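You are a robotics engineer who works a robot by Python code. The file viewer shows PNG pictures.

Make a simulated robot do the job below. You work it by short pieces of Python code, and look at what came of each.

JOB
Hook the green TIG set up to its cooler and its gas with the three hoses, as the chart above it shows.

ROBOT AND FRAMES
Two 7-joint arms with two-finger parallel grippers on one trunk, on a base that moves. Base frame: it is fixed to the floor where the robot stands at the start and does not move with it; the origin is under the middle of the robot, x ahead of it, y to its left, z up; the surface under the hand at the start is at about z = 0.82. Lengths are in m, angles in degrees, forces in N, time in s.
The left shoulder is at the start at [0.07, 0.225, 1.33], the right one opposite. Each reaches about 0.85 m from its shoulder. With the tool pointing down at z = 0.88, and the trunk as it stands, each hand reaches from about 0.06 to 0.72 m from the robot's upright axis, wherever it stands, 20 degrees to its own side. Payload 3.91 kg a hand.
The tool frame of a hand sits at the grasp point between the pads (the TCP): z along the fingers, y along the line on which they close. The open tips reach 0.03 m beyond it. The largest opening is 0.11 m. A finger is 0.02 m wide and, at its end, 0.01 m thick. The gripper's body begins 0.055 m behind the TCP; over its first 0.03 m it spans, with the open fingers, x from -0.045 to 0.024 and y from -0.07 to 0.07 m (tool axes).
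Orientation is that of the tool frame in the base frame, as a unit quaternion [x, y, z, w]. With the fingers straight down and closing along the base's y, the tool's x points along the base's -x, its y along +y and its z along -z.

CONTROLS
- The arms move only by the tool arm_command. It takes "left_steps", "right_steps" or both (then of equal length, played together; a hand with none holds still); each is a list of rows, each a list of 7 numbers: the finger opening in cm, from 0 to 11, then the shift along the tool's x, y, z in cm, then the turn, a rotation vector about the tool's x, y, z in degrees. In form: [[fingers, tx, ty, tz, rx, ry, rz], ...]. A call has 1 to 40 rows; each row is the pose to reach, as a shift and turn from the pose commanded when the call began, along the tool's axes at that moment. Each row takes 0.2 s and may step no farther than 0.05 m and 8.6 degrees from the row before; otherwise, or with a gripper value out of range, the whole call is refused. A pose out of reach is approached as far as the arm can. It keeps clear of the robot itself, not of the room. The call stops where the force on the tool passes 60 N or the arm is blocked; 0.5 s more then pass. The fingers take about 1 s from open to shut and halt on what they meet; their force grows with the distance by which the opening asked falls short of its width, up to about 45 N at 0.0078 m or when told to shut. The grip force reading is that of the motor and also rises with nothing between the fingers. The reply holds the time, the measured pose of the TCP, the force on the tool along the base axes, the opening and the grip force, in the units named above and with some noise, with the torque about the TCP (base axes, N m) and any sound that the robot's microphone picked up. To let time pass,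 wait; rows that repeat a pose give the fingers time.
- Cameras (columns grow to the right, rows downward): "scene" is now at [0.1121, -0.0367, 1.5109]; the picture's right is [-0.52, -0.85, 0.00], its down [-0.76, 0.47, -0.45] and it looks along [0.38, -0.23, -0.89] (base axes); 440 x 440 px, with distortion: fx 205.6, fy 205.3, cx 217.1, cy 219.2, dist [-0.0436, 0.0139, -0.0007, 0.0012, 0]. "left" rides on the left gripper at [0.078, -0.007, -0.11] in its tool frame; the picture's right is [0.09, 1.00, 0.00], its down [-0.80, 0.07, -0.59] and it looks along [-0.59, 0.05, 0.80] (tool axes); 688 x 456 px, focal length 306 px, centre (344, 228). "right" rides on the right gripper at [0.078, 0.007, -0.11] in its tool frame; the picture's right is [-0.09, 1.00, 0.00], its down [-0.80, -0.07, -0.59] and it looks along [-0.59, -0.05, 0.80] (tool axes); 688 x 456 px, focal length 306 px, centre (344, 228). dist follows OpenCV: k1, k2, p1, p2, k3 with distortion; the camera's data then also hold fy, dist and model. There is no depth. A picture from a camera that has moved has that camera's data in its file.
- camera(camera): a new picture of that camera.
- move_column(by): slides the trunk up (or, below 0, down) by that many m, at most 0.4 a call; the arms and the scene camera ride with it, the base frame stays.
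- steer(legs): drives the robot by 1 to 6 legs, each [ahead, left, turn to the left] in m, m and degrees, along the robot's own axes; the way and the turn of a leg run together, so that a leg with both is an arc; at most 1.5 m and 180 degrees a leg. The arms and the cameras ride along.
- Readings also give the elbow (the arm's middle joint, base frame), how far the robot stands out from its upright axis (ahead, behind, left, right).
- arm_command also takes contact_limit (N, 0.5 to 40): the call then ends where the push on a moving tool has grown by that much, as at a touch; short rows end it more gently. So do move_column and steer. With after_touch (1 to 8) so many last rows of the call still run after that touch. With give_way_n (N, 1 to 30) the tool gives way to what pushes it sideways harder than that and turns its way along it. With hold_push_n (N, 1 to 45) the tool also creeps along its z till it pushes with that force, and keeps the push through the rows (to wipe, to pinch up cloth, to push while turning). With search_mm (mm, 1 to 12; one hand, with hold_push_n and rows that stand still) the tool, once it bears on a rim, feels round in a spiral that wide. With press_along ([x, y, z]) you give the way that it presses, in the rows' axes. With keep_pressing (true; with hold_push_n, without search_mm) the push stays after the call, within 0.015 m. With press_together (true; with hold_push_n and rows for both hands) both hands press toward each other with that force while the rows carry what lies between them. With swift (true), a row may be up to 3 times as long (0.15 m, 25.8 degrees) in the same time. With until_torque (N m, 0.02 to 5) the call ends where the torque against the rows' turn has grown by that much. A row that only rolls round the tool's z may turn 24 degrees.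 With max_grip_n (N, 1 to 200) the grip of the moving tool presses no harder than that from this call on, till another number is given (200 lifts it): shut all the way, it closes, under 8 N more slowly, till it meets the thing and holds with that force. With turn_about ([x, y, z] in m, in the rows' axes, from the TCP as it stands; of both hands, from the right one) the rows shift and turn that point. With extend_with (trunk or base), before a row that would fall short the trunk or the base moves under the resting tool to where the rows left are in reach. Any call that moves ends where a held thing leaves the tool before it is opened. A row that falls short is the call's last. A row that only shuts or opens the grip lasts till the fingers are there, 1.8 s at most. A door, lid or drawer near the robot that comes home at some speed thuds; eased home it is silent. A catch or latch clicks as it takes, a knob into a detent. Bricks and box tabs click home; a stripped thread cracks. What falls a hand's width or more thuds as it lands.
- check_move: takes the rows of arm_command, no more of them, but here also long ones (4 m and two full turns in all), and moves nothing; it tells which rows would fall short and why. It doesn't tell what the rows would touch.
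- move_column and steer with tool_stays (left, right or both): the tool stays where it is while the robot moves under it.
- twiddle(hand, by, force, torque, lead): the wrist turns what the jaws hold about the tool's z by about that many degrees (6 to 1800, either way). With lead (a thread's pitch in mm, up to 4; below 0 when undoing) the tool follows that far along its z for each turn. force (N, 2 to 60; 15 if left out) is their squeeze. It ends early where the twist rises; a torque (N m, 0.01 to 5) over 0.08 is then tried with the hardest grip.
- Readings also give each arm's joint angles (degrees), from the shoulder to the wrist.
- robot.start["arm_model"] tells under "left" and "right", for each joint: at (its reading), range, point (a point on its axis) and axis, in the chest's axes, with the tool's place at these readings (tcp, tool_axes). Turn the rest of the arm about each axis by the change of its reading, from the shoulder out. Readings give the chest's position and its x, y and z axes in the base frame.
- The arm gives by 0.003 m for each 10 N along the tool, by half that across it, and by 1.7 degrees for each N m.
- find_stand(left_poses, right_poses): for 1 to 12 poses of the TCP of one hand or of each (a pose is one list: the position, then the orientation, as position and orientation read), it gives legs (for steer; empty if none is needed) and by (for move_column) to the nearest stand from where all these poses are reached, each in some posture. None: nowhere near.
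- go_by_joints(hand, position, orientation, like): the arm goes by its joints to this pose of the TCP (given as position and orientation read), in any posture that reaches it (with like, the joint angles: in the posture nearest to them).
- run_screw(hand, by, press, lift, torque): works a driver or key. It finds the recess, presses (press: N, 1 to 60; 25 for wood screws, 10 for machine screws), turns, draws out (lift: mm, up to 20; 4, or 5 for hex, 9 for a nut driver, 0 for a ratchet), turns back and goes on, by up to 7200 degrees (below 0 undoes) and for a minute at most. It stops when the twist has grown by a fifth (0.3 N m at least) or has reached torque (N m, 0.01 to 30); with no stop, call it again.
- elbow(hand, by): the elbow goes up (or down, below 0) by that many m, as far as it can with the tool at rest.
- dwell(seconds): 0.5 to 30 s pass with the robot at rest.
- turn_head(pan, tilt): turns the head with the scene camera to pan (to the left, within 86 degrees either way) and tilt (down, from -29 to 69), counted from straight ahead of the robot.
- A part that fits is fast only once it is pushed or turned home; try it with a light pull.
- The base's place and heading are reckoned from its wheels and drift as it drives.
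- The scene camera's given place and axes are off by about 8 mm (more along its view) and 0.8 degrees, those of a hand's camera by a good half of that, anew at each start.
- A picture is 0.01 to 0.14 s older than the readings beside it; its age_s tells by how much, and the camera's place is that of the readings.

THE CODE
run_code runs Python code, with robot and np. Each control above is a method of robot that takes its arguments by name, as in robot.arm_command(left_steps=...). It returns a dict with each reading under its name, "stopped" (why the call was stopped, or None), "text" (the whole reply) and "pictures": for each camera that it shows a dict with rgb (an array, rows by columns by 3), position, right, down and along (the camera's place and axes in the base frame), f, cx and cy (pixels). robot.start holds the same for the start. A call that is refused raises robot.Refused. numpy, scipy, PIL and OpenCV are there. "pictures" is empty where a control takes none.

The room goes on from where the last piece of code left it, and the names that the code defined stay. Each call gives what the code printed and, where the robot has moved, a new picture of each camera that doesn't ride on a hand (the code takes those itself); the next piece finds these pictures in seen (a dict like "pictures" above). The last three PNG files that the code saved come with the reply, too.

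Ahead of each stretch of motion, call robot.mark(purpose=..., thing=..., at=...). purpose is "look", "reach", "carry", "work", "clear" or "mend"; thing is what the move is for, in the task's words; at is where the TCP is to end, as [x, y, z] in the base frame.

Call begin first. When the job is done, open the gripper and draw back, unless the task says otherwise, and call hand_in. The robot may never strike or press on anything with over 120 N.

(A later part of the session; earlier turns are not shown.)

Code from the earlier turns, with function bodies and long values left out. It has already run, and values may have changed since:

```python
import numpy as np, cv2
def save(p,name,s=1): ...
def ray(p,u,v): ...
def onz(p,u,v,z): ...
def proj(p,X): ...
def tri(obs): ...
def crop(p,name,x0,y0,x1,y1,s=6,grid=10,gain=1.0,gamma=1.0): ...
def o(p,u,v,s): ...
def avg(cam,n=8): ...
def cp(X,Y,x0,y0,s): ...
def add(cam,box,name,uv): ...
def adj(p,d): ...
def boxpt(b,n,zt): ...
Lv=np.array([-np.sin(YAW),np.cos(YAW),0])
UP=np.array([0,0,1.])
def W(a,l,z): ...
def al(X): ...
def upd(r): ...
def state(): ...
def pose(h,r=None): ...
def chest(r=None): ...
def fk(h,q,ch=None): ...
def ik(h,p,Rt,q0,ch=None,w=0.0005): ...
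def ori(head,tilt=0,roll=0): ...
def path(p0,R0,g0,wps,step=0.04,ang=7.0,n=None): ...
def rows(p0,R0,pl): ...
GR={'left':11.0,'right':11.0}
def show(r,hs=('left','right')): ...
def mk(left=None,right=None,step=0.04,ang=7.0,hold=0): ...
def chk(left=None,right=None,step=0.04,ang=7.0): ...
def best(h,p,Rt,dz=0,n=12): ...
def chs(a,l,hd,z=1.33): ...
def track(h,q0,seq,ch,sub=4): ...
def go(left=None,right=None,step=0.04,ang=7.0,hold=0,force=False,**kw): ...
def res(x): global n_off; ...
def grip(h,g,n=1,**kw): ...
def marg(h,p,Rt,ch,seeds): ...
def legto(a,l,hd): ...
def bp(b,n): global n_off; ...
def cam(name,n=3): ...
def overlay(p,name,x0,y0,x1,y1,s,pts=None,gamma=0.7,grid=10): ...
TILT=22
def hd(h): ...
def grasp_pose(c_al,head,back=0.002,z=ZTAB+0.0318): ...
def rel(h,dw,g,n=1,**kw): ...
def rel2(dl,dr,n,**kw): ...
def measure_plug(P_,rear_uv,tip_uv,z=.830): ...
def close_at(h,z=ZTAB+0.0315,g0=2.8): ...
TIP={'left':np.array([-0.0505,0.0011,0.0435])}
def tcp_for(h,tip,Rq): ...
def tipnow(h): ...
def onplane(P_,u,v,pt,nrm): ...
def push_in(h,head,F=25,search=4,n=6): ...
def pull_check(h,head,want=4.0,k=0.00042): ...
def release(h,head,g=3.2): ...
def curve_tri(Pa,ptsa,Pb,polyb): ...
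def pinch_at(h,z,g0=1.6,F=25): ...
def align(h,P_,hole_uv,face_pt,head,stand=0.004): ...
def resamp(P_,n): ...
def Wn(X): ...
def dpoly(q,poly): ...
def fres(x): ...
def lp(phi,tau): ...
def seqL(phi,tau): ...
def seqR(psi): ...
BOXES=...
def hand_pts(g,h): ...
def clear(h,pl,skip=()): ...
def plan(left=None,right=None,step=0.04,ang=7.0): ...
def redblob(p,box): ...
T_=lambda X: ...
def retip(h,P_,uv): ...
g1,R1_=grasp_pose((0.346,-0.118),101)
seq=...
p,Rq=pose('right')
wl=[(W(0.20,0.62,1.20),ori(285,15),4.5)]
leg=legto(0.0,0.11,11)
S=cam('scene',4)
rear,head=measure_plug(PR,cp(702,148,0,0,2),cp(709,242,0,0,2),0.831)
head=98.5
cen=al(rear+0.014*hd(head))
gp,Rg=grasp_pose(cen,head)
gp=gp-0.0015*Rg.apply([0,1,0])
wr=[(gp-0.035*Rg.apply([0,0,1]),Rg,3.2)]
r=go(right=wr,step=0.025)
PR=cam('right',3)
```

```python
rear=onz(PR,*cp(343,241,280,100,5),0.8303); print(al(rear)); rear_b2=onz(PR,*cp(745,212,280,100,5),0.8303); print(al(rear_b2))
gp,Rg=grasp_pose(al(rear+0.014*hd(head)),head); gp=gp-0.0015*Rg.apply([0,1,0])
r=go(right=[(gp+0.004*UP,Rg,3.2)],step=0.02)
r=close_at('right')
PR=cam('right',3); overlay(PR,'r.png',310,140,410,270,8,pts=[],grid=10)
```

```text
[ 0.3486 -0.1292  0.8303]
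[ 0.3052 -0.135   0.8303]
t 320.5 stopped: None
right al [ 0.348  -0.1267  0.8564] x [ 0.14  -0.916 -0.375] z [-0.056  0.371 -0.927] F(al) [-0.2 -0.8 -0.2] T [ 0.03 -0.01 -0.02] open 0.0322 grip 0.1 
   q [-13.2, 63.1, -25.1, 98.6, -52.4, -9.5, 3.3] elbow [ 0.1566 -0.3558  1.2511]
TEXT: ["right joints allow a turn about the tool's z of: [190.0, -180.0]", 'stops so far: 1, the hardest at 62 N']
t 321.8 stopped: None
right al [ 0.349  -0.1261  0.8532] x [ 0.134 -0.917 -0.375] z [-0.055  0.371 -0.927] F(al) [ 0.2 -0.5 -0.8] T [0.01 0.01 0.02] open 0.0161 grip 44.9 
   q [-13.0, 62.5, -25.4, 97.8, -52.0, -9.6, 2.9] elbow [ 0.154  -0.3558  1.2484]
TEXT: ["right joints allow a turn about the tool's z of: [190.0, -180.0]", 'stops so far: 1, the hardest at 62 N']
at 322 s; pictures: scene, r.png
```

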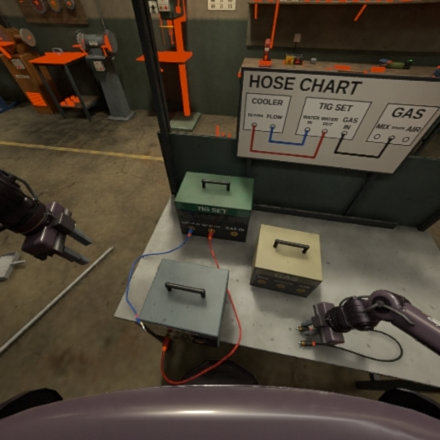

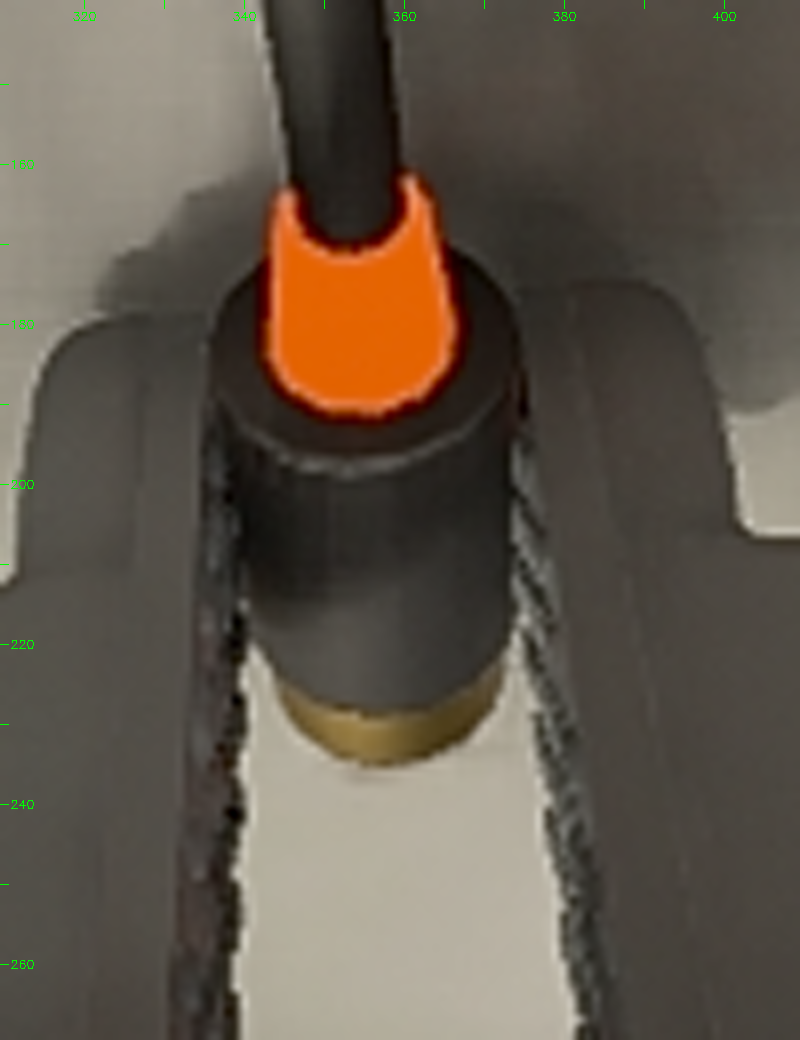

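```python
def set_black(h,P_,rear_uv,brass_uv,L_=0.0435):
    p,Rq=pose(h); re=onz(P_,*rear_uv,0.8303); br=onz(P_,*brass_uv,0.8303); u=(br-re)/np.linalg.norm(br-re)
    TIP[h]=Rq.inv().apply(re+L_*u-p); print('rear',Rq.inv().apply(re-p).round(4),'brass len',np.linalg.norm(br-re).round(4),'axis',Rq.inv().apply(u).round(3),'TIP',TIP[h].round(4))
set_black('right',PR,cp(365,350,310,140,8),cp(388,668,310,140,8))
Ri=ori(-3,22); tgt=tcp_for('right',W(0.447,-0.026,0.881),Ri); print(al(tgt))
robot.mark(purpose='carry',thing='black hose plug to gas ARGON',at=[float(v) for v in tgt])
p,Rq=pose('right')
wr=[(p+W(0.003,0.02,0.04),ori(90,22),0),(W(0.375,-0.04,0.91),ori(25,22),0),(tgt,Ri,0)]
plan(right=wr,step=0.025)
```

```text
rear [0.0107 0.0012 0.0204] brass len 0.0337 axis [-0.927 -0.015  0.375] TIP [-0.0297  0.0005  0.0367]
[ 0.4058 -0.0244  0.9039]
18 rows; every row is in reach
right {'gas': (0.035, 7, 12), 'table': (0.007, 0, 9)}
at 322 s; pictures: scene
```

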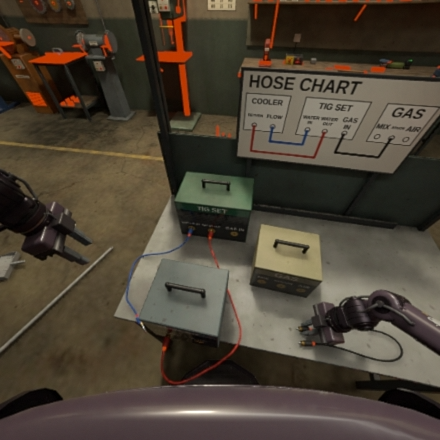

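```python
r=go(right=wr,step=0.025)
S=cam('scene',3); overlay(S,'s.png',200,210,420,400,4,pts=[],grid=20)
PR=cam('right',3); overlay(PR,'r.png',0,0,688,456,2,pts=[tipnow('right')],grid=50)
overlay(PR,'r2.png',310,170,410,290,8,pts=[tipnow('right')],grid=10)
```

```text
t 326.2 stopped: None
right al [ 0.4076 -0.0234  0.9055] x [-0.923  0.046 -0.381] z [ 0.381 -0.024 -0.924] F(al) [-0.   0.3 -0.1] T [ 0.03 -0.01 -0.01] open 0.0161 grip 45.3 
   q [-18.1, 37.3, -24.6, 115.5, -12.5, -67.0, 67.2] elbow [ 0.093  -0.2768  1.1556]
TEXT: ["right joints allow a turn about the tool's z of: [140.0, -340.0]", 'stops so far: 1, the hardest at 62 N']
at 326 s; pictures: scene, s.png, r.png, r2.png
```

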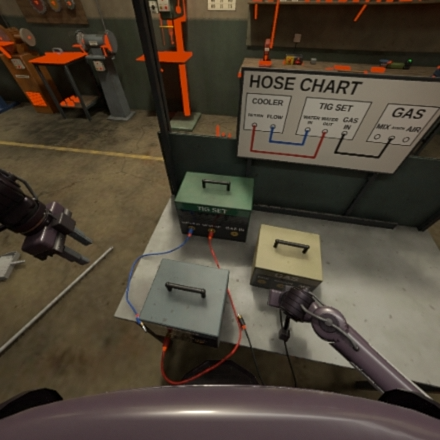

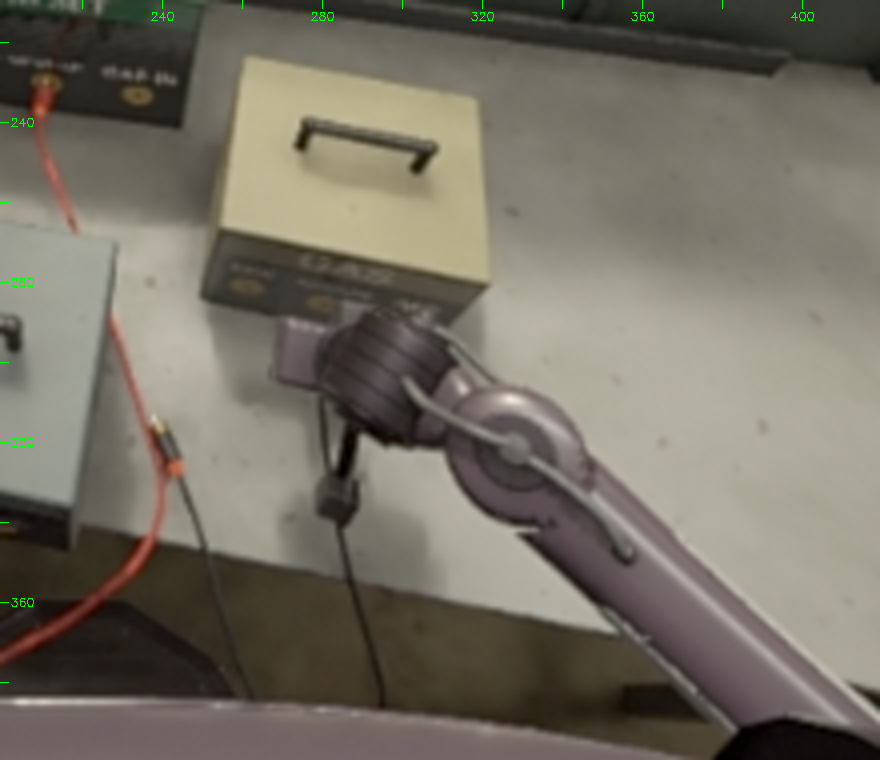

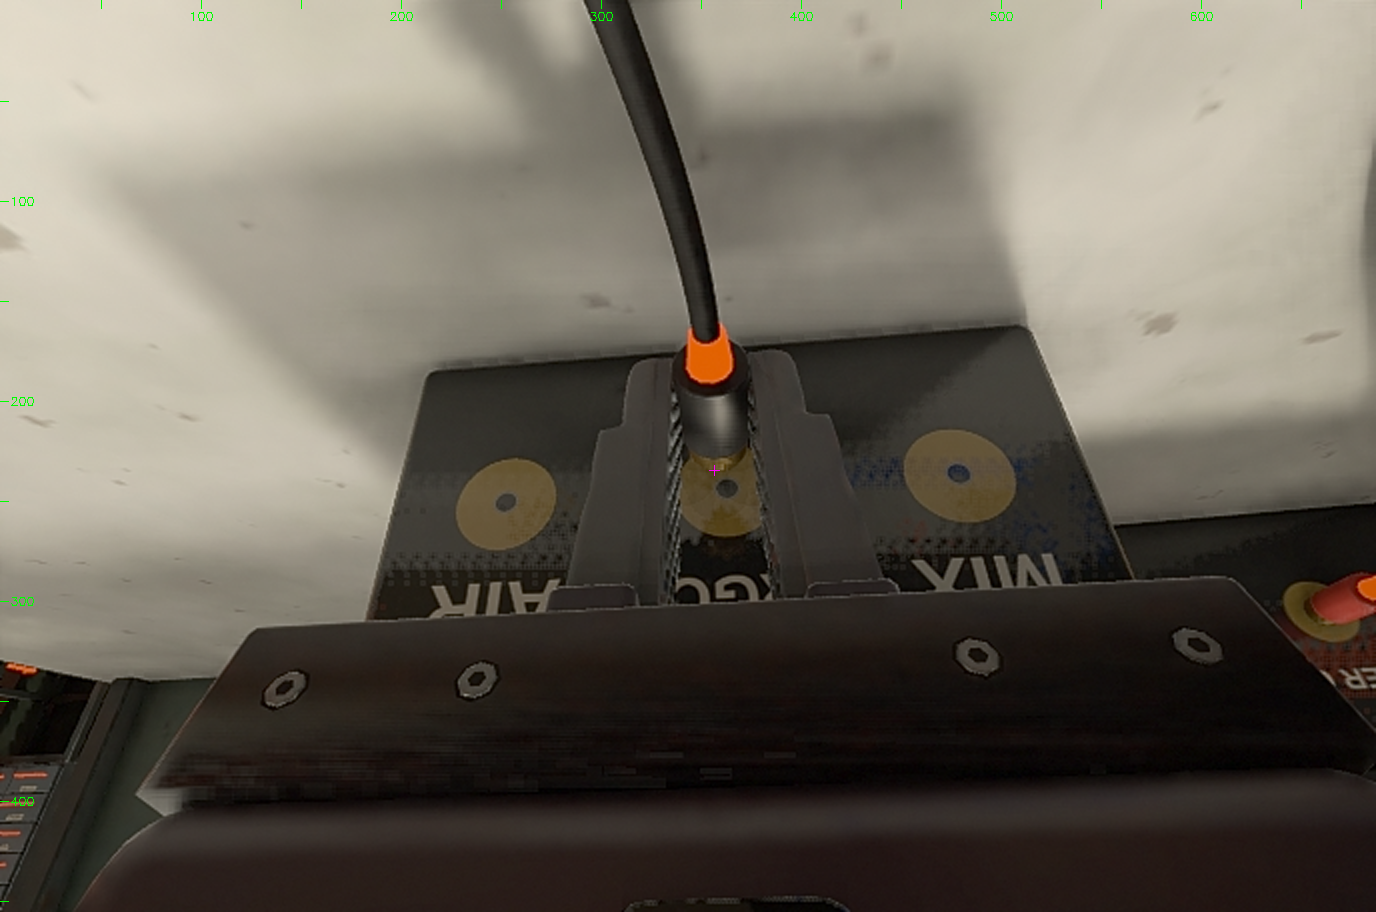

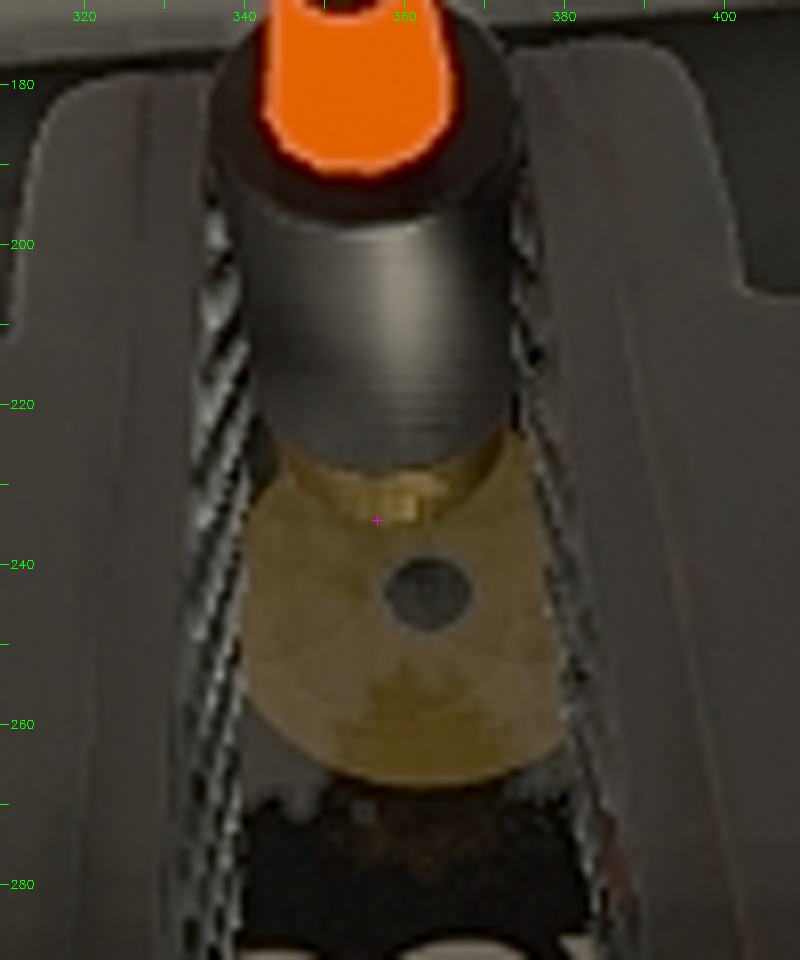

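```python
c1=onz(PR,*cp(426,371,0,0,2),0.821); c2=onz(PR,*cp(1030,323,0,0,2),0.821); d=al(c2-c1); print(al(c1),al(c2),np.degrees(np.arctan2(-d[0],d[1])))
hu=cp(428,594,310,170,8)
for uv in (cp(506,501,0,0,2),hu,cp(959,472,0,0,2)): print(al(onplane(PR,*uv,W(0.466,-0.027,0.88),hd(-3))))
retip('right',PR,cp(392,518,310,170,8)); print(al(tipnow('right')))
```

```text
[ 0.4628 -0.1337  0.821 ] [0.4727 0.0865 0.821 ] -2.569769009639379
[ 0.4625 -0.0935  0.8799]
[ 0.4662 -0.0229  0.88  ]
[0.4699 0.048  0.8791]
TIP [-0.0296  0.0016  0.0367]
[ 0.449  -0.0241  0.8828]
at 326 s; pictures: none, as the robot has not moved
```

```python
hole=align('right',PR,hu,W(0.4665,-0.023,0.88),-2.8)
robot.mark(purpose='work',thing='black hose plug into gas ARGON',at=[float(v) for v in tcp_for('right',hole+0.009*hd(-2.8),pose('right')[1])])
r=push_in('right',-2.8,F=22)
PR=cam('right',2); overlay(PR,'r2.png',290,150,430,300,6,pts=[],grid=20)
```

```text
hole [ 0.4665 -0.0229  0.8798] shift [ 0.0135  0.0014 -0.003 ]
t 327.2 stopped: None
right al [ 0.4214 -0.0213  0.9015] x [-0.923  0.046 -0.381] z [ 0.381 -0.024 -0.924] F(al) [-0.3  0.6 -0.8] T [-0.03 -0.01  0.02] open 0.0161 grip 45.4 
   q [-16.3, 35.3, -23.6, 113.1, -14.1, -66.7, 66.4] elbow [ 0.1007 -0.266   1.1499]
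TEXT: ["right joints allow a turn about the tool's z of: [140.0, -340.0]", 'stops so far: 1, the hardest at 62 N']
t 331.1 stopped: stopped in row 6 (right hand): it sank and bears again, or is held from two sides; the commanded pose is now the measured one
right al [ 0.4361 -0.0222  0.904 ] x [-0.941  0.038 -0.336] z [ 0.336 -0.018 -0.942] F(al) [-4.8 -0.8  1.7] T [-0.04  0.02 -0.02] open 0.0161 grip 45.0 
   q [-15.4, 27.5, -15.7, 110.6, -23.9, -69.8, 64.3] elbow [ 0.0925 -0.2336  1.132 ]
TEXT: ["right joints allow a turn about the tool's z of: [150.0, -340.0]", 'the right tool went since the first touch: [0.0072, -0.003, 0.0017]', 'heard: snap', 'stops so far: 1, the hardest at 62 N', 'stopped in row 6 (right hand): it sank and bears again, or is held from two sides; the commanded pose is now the measured one']
tip [ 0.4764 -0.0224  0.8794] moved [ 0.0136 -0.0004  0.0005]
at 331 s; pictures: scene, r2.png
```

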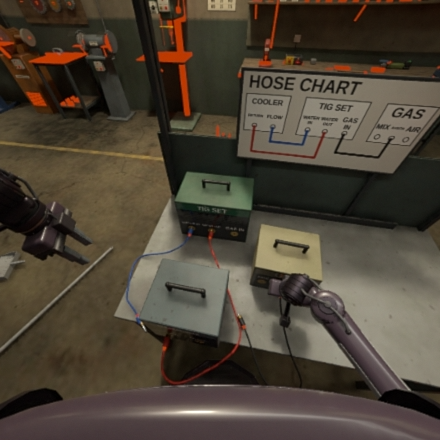

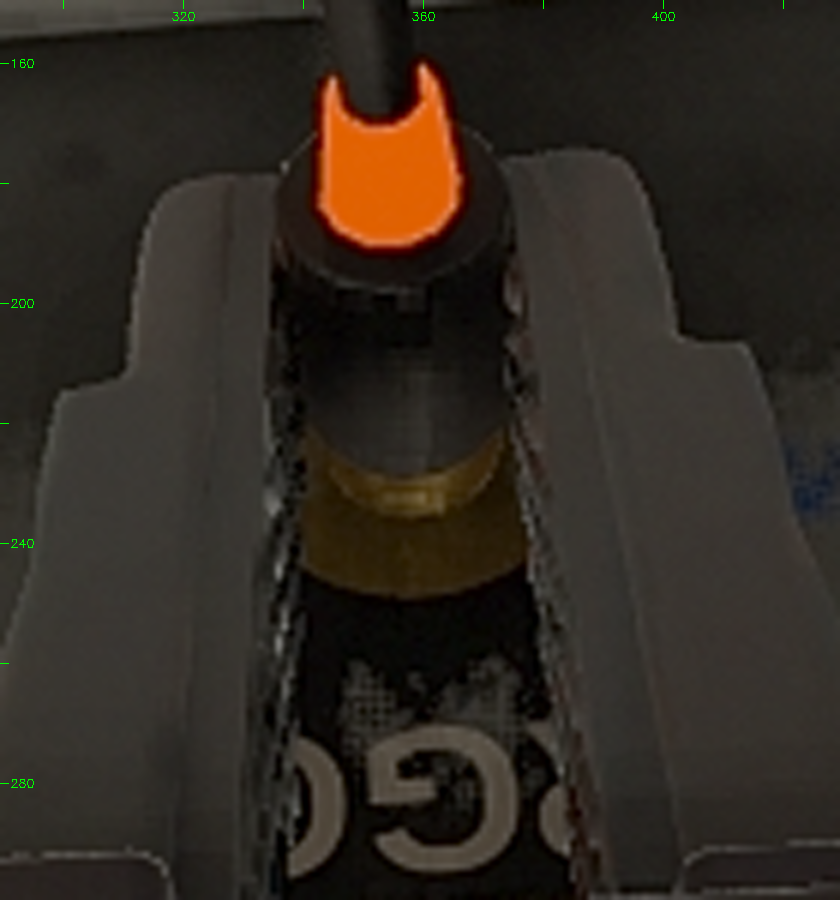

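```python
r=pull_check('right',-2.8,want=3.5)
S=cam('scene',5); overlay(S,'s.png',210,290,290,390,10,pts=[],grid=10)
```

```text
t 332.0 stopped: None
right al [ 0.4359 -0.0223  0.9038] x [-0.938  0.042 -0.344] z [ 0.343 -0.019 -0.939] F(al) [ 4.3 -0.8 -0.4] T [-0.01 -0.09  0.01] open 0.0161 grip 45.2 
   q [-15.6, 28.3, -16.2, 111.0, -22.9, -69.3, 64.5] elbow [ 0.0878 -0.2384  1.1312]
TEXT: ["right joints allow a turn about the tool's z of: [150.0, -340.0]", 'stops so far: 1, the hardest at 62 N']
pull 0.0035 moved [-0.0002 -0.0001 -0.0002]
at 332 s; pictures: scene, s.png
```

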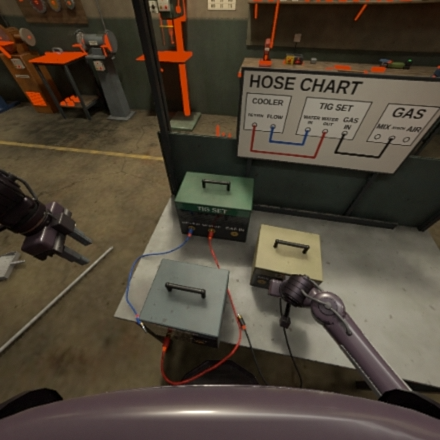

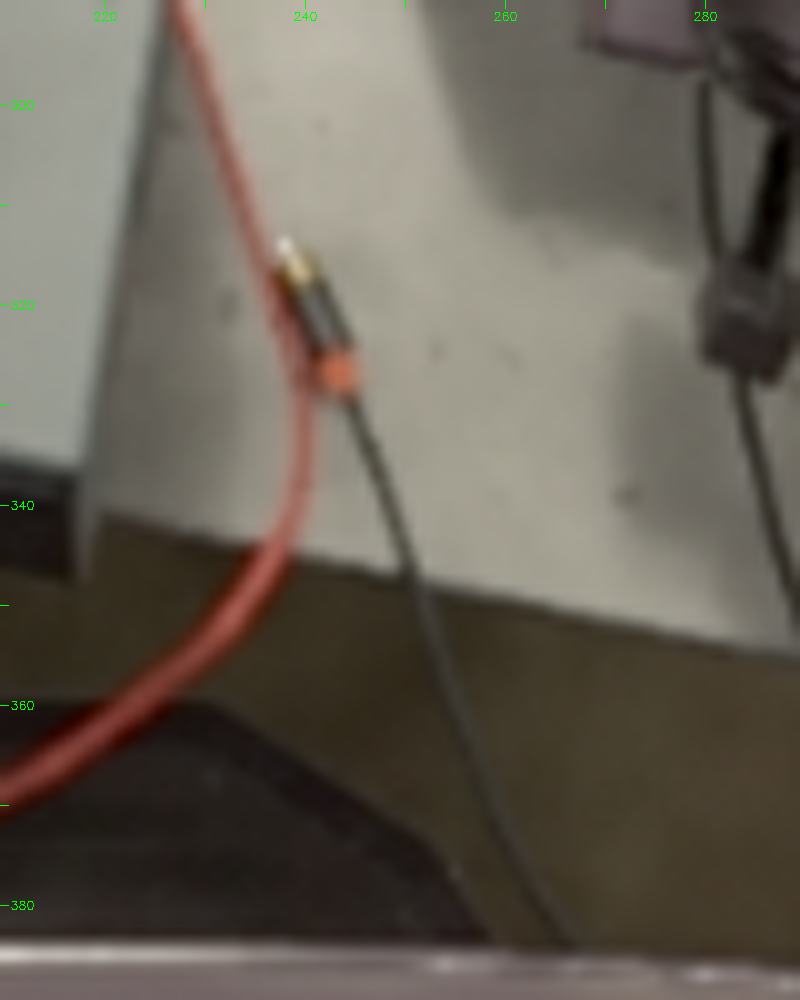

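```python
rear,head=measure_plug(S,cp(330,358,210,290,10),cp(286,245,210,290,10),0.8303)
robot.mark(purpose='clear',thing='black hose plug',at=[float(v) for v in W(0.40,-0.02,0.96)])
r=release('right',-2.8)
cen=al(rear+0.014*hd(head)); gp,Rg=grasp_pose(cen,head); print(al(gp))
robot.mark(purpose='reach',thing='black hose other plug',at=[float(v) for v in gp])
def hand_pts(g,h):
    g=g/200; pts=[]
    for s_ in (1,-1):
        for x_ in (-.01,.01):
            for z_,t_ in ((.03,.01),(0,.016),(-.055,.024)): pts.append((x_,s_*(g+t_),z_,0))
    for x_ in (-.026,.026):
        for y_ in np.linspace(-.07,.07,5):
            for z_ in (-.055,-.105): pts.append((x_,y_,z_,0))
    for y_ in (-.025,.025):
        for z_ in (-.055,-.095): pts.append((-.045,y_,z_,0))
    pts+= [(0,0,-.12,.045),(0,0,-.16,.045),(0,0,-.19,.055),(0.092,0.007*(1 if h=='right' else -1),-.122,.028),(0.06,0,-.125,.015)]
    return np.array(pts)
BOXES['cooler']=[0.241,0.429,0.16,0.379,0.82,1.015]
p,Rq=pose('right')
wr=[(p-0.045*Rq.apply([0,0,1]),Rq,3.2),(W(0.36,0.02,0.945),ori(15,22),2.9),(gp-0.05*Rg.apply([0,0,1])-0.006*Lv,Rg,2.6)]
plan(right=wr,step=0.025); print(clear('right',[(gp,Rg,2.6)]))
```

```text
rear [0.319  0.092  0.8303] tip [0.3531 0.1119 0.8303] len 0.0395 head 30.2
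t 332.9 stopped: None
right al [ 0.4375 -0.0232  0.9017] x [-0.939  0.042 -0.342] z [ 0.342 -0.021 -0.94 ] F(al) [-0.7  0.1  0.1] T [ 0.04 -0.01  0.  ] open 0.0325 grip 0.1 
   q [-15.4, 28.4, -16.4, 110.6, -22.8, -69.1, 64.4] elbow [ 0.0922 -0.2385  1.1327]
TEXT: ["right joints allow a turn about the tool's z of: [150.0, -340.0]", 'stops so far: 1, the hardest at 62 N']
[0.3214 0.0934 0.8528]
11 rows; every row is in reach
right {'cooler': (0.02, 10, 20), 'gas': (0.005, 0, 34), 'table': (0.047, 10, 3)}
{'cooler': (0.004, 0, 20), 'table': (0.0, 0, 3)}
at 333 s; pictures: scene
```

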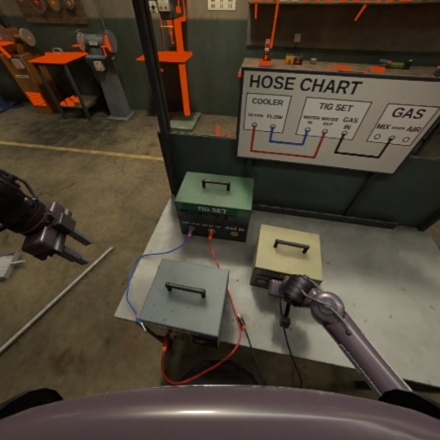

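```python
def grasp_roll(c,head,roll,zt=0.0235,xt=-0.002):
    Rq=ori(head,TILT,roll); return c-Rq.apply([xt,0.0012,zt]),Rq
gp,Rg=grasp_roll(rear+0.014*hd(head),head,10); print(al(gp),clear('right',[(gp,Rg,2.6)]))
wr=[(p-0.045*Rq.apply([0,0,1]),Rq,3.2),(W(0.36,0.02,0.94),ori(15,22,5),2.9),(gp-0.045*Rg.apply([0,0,1]),Rg,2.6)]
plan(right=wr,step=0.025)
r=go(right=wr,step=0.025)
PR=cam('right',3); overlay(PR,'r.png',0,0,688,456,2,pts=[rear,rear+0.0435*hd(head)],grid=50)
overlay(PR,'r2.png',280,80,440,240,6,pts=[rear,rear+0.0435*hd(head)],grid=20)
```

```text
[0.3244 0.0895 0.8508] {'cooler': (0.018, 0, 20), 'table': (0.0, 0, 9)}
11 rows; every row is in reach
right {'cooler': (0.033, 10, 20), 'gas': (0.005, 0, 34), 'table': (0.036, 10, 9)}
t 336.1 stopped: None
right al [0.31   0.0736 0.8967] x [-0.835 -0.411 -0.366] z [ 0.237  0.332 -0.913] F(al) [0.2 0.8 0.3] T [-0.02 -0.02  0.  ] open 0.0264 grip 0.1 
   q [-25.7, 33.1, -27.0, 118.9, -23.4, -52.6, 48.1] elbow [ 0.0571 -0.2645  1.1583]
TEXT: ["right joints allow a turn about the tool's z of: [100.0, -300.0]", 'stops so far: 1, the hardest at 62 N']
at 336 s; pictures: scene, r.png, r2.png
```

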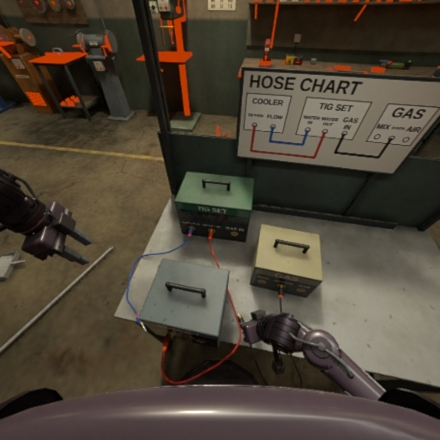

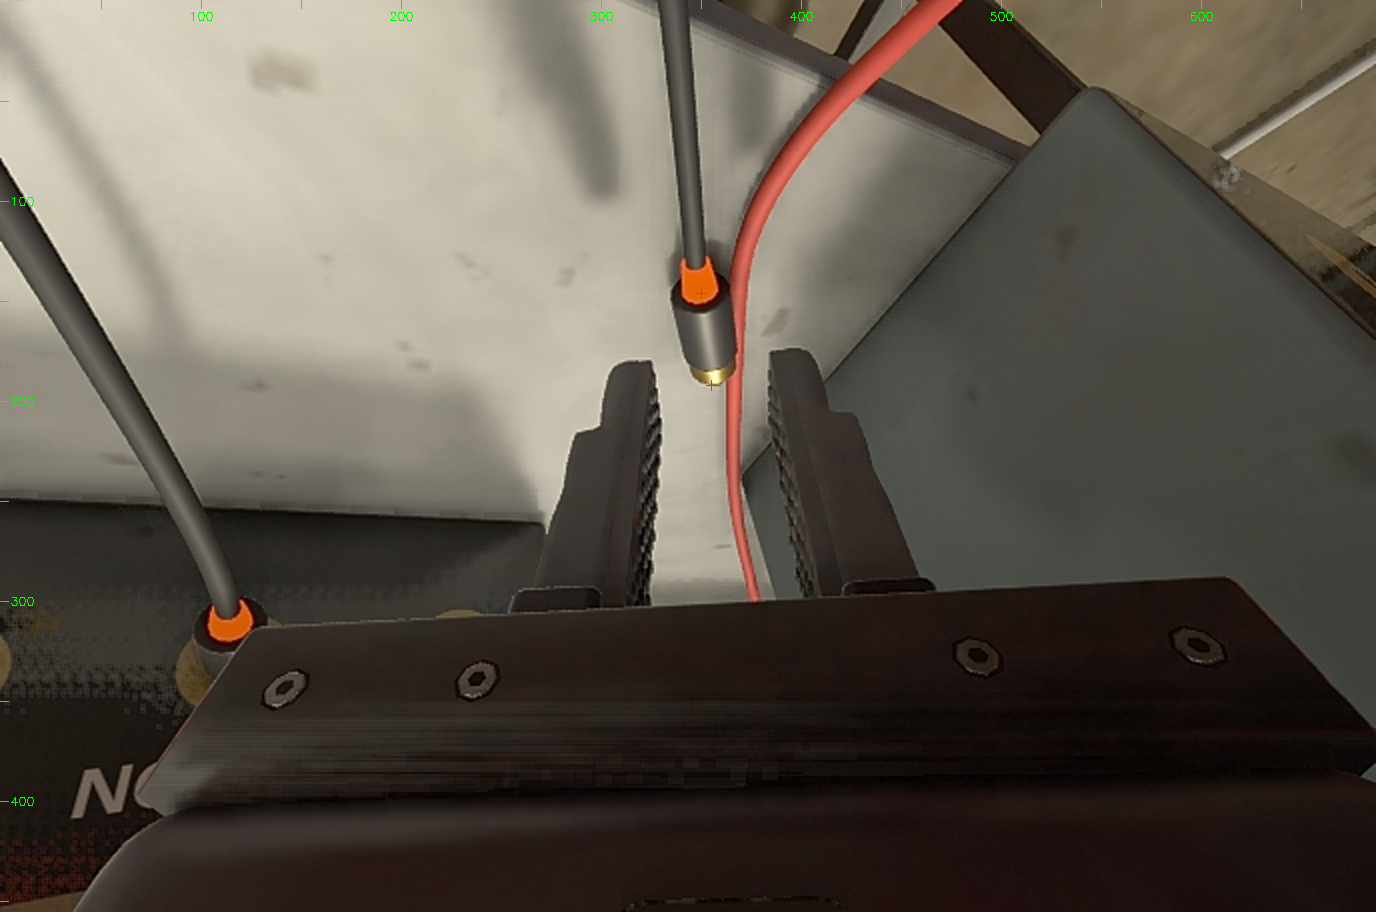

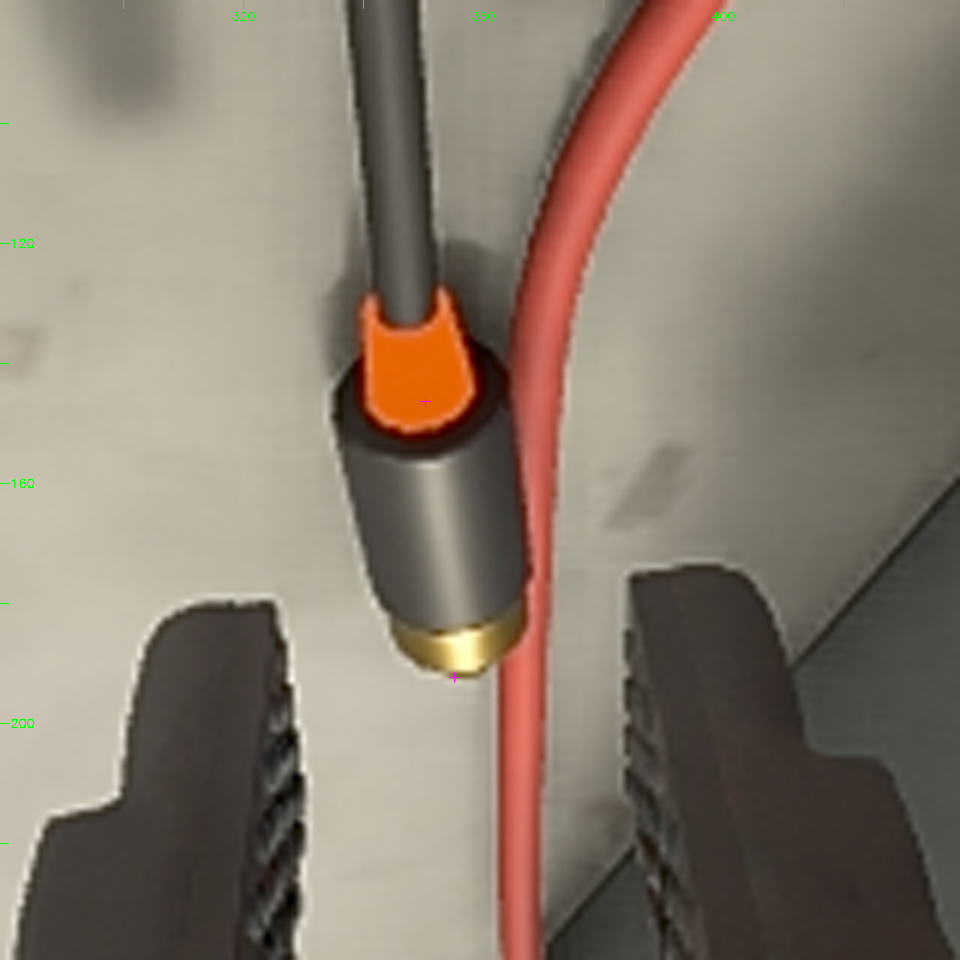

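```python
rear,head=measure_plug(PR,cp(421,398,280,80,6),cp(459,612,280,80,6),0.8303)
cen=rear+0.014*hd(head)
p1,R1_=grasp_roll(cen,head,10,zt=0.0305)
side=-hd(head+90)
gp,Rg=grasp_pose(al(cen+0.026*side),head-3); gp=gp-0.0015*Rg.apply([0,1,0])
def lowpts(p,Rq,g):
    return [round(float((p+Rq.apply([0.01,y,0.03]))[2]),4) for y in (g/200+0.01,g/200,-g/200,-g/200-0.01)]
p2=gp+0.0065*UP
print(lowpts(p1,R1_,2.6),lowpts(p2,Rg,2.6),lowpts(gp,Rg,2.6),clear('right',[(p1,R1_,2.6)]))
wr=[(p1,R1_,2.6),(p2,Rg,2.6)]
plan(right=wr,step=0.012,ang=4)
```

```text
rear [0.3188 0.0914 0.8303] tip [0.3461 0.1094 0.8303] len 0.0327 head 33.3
[0.8301, 0.8284, 0.8239, 0.8221] [0.8277, 0.8277, 0.8277, 0.8277] [0.8212, 0.8212, 0.8212, 0.8212] {'cooler': (0.022, 0, 20), 'table': (0.001, 0, 9)}
9 rows; every row is in reach
right {'cooler': (0.021, 5, 20), 'table': (0.001, 4, 9)}
at 336 s; pictures: scene
```

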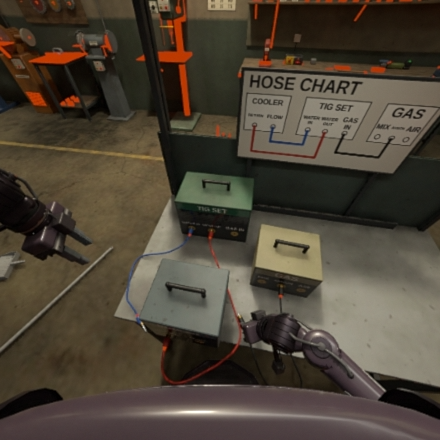

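```python
r=go(right=[(p1,R1_,2.6)],step=0.018)
r=go(right=[(p2,Rg,2.6)],step=0.012,ang=4)
PR=cam('right',3); overlay(PR,'r2.png',280,110,440,270,6,pts=[],grid=20)
```

```text
t 337.6 stopped: None
right al [0.3253 0.0892 0.8554] x [-0.812 -0.454 -0.367] z [ 0.223  0.341 -0.913] F(al) [0.4 0.1 0.5] T [-0.01 -0.01 -0.02] open 0.0264 grip 0.1 
   q [-19.7, 29.8, -31.1, 108.8, -21.5, -48.7, 42.9] elbow [ 0.0706 -0.2441  1.1392]
TEXT: ["right joints allow a turn about the tool's z of: [100.0, -290.0]", 'stops so far: 1, the hardest at 62 N']
t 339.0 stopped: None
right al [0.3356 0.0689 0.8589] x [-0.798 -0.471 -0.376] z [ 0.327  0.187 -0.927] F(al) [-0.4 -0.1  0.3] T [ 0.02 -0.02  0.  ] open 0.0264 grip 0.4 
   q [-16.3, 34.4, -41.8, 110.7, -0.4, -56.3, 34.2] elbow [ 0.0919 -0.2609  1.1439]
TEXT: ["right joints allow a turn about the tool's z of: [110.0, -310.0]", 'stops so far: 1, the hardest at 62 N']
at 339 s; pictures: scene, r2.png
```

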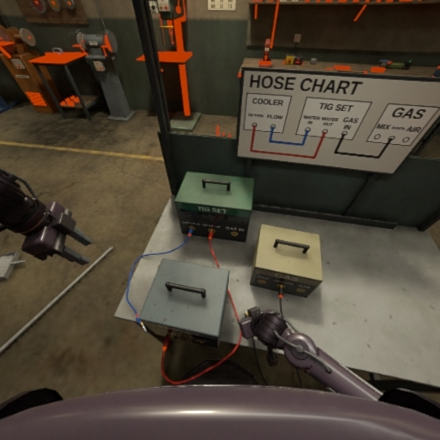

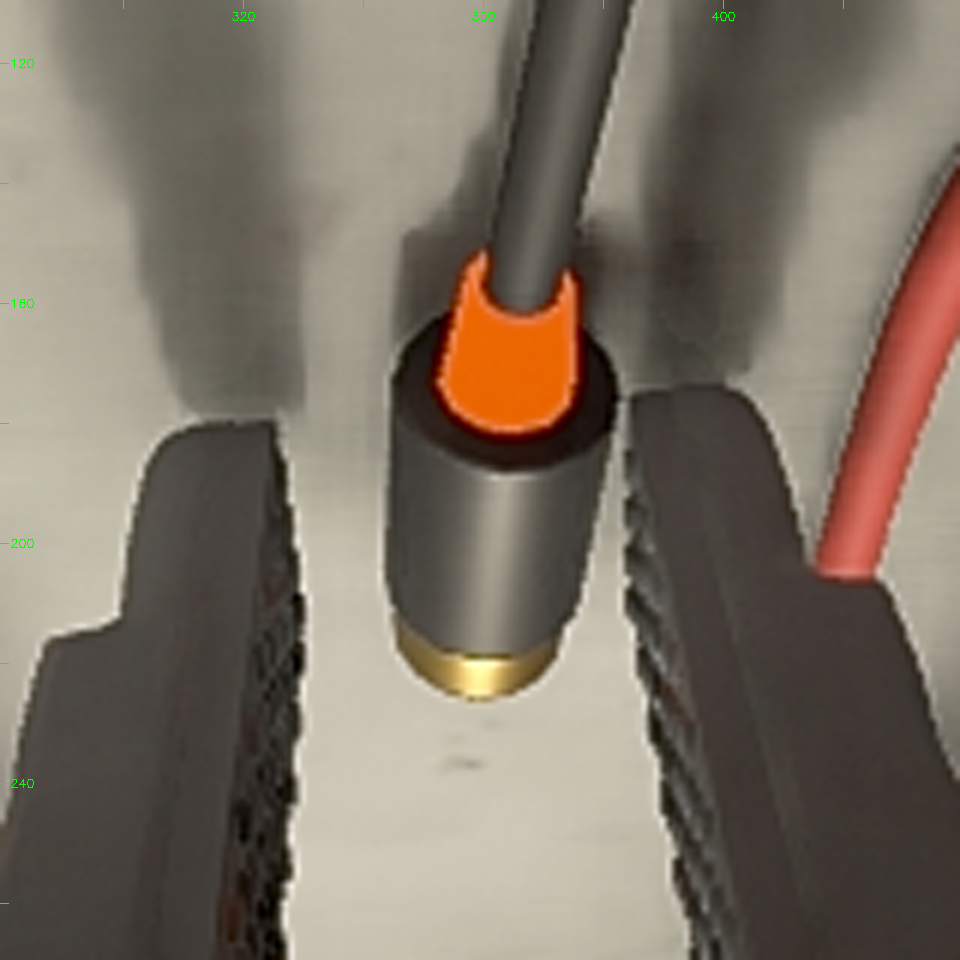

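```python
rear,hh=measure_plug(PR,cp(505,395,280,110,6),cp(478,628,280,110,6),0.8303)
p,Rq=pose('right'); gp,_=grasp_pose(al(rear+0.014*hd(hh)),30.3); gp=gp-0.0015*Rq.apply([0,1,0]); d=list(np.round(Rq.inv().apply(gp-p)*100,2)); print(d)
r=upd(robot.arm_command(right_steps=[[2.6]+d+[0,0,0],[2.6]+d+[0,0,0],[0]+d+[0,0,0]],max_grip_n=200)); GR['right']=0; show(r,['right'])
PR=cam('right',3); overlay(PR,'r.png',310,140,410,270,8,pts=[],grid=10)
```

```text
rear [0.3337 0.0737 0.8303] tip [0.3634 0.0868 0.8303] len 0.0325 head 23.9
[np.float64(-0.08), np.float64(0.2), np.float64(0.69)]
t 340.3 stopped: None
right al [0.3382 0.0717 0.8523] x [-0.797 -0.474 -0.374] z [ 0.325  0.186 -0.927] F(al) [-0.8 -0.3 -0.2] T [-0.    0.01 -0.01] open 0.0162 grip 45.2 
   q [-15.5, 33.5, -42.4, 109.1, -0.1, -55.9, 33.8] elbow [ 0.0944 -0.2549  1.1434]
TEXT: ["right joints allow a turn about the tool's z of: [110.0, -310.0]", 'stops so far: 1, the hardest at 62 N']
at 340 s; pictures: scene, r.png
```

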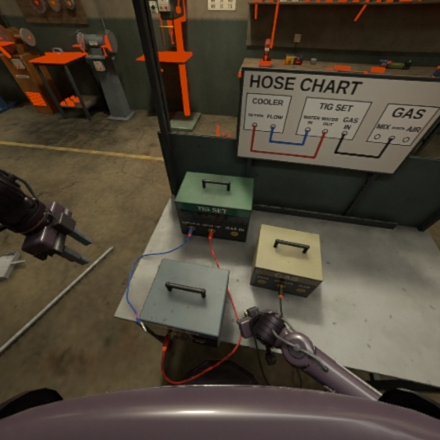

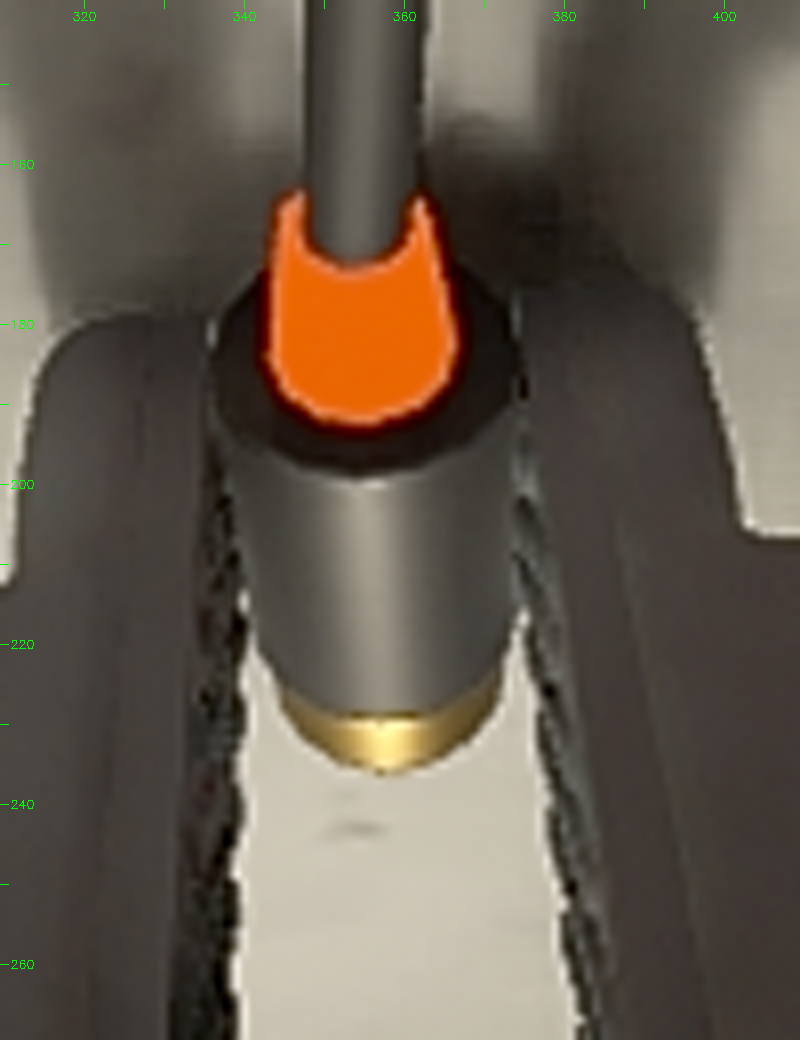

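```python
set_black('right',PR,cp(366,358,310,140,8),cp(390,673,310,140,8))
BOXES['gas']=[0.463,0.655,-0.135,0.086,0.82,0.975]
Ri=ori(1.8,22); tgt=tcp_for('right',W(0.647,0.173,0.881),Ri); print(al(tgt))
robot.mark(purpose='carry',thing='black hose plug to TIG GAS IN',at=[float(v) for v in tgt])
wr=[(W(0.365,0.07,0.93),ori(25,22),0),(W(0.44,0.105,1.01),ori(18,20),0),(W(0.55,0.145,1.01),ori(15,20),0),(W(0.598,0.17,0.96),ori(10,22),0),(tgt,Ri,0)]
plan(right=wr,step=0.03)
```

```text
rear [0.0099 0.0026 0.0197] brass len 0.034 axis [-0.927 -0.013  0.374] TIP [-0.0305  0.002   0.036 ]
[0.6053 0.1697 0.903 ]
17 rows; every row is in reach
right {'cooler': (0.015, 14, 39), 'gas': (0.01, 14, 22), 'ghandle': (0.053, 11, 22), 'tig': (0.032, 15, 32), 'table': (0.007, 0, 3)}
at 340 s; pictures: scene
```

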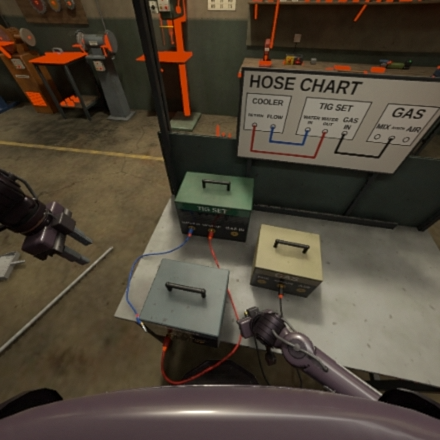

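```python
tgt=tcp_for('right',W(0.647,0.177,0.881),Ri)
wr=[(W(0.365,0.07,0.93),ori(25,22),0),(W(0.44,0.105,1.01),ori(18,20),0),(W(0.55,0.15,1.015),ori(15,20),0),(W(0.602,0.175,0.965),ori(9,21),0),(tgt,Ri,0)]
plan(right=wr,step=0.025)
r=go(right=wr,step=0.025)
S=cam('scene',3); overlay(S,'s.png',120,160,380,400,4,pts=[],grid=20)
PR=cam('right',3); overlay(PR,'r.png',0,0,688,456,2,pts=[tipnow('right')],grid=50)
overlay(PR,'r2.png',310,170,410,290,8,pts=[tipnow('right')],grid=10)
```

```text
21 rows; every row is in reach
right {'cooler': (0.017, 18, 39), 'gas': (0.015, 18, 22), 'tig': (0.032, 18, 32), 'table': (0.006, 0, 3)}
t 345.2 stopped: None
right al [0.6049 0.173  0.9032] x [-0.926 -0.028 -0.376] z [ 0.376  0.008 -0.927] F(al) [0.  0.  0.1] T [0.01 0.   0.  ] open 0.0162 grip 44.9 
   q [25.4, 1.1, -33.7, 64.1, 0.5, -68.3, 42.1] elbow [ 0.2572 -0.0587  1.1331]
TEXT: ["right joints allow a turn about the tool's z of: [60.0, -350.0]", 'stops so far: 1, the hardest at 62 N']
at 345 s; pictures: scene, s.png, r.png, r2.png
```

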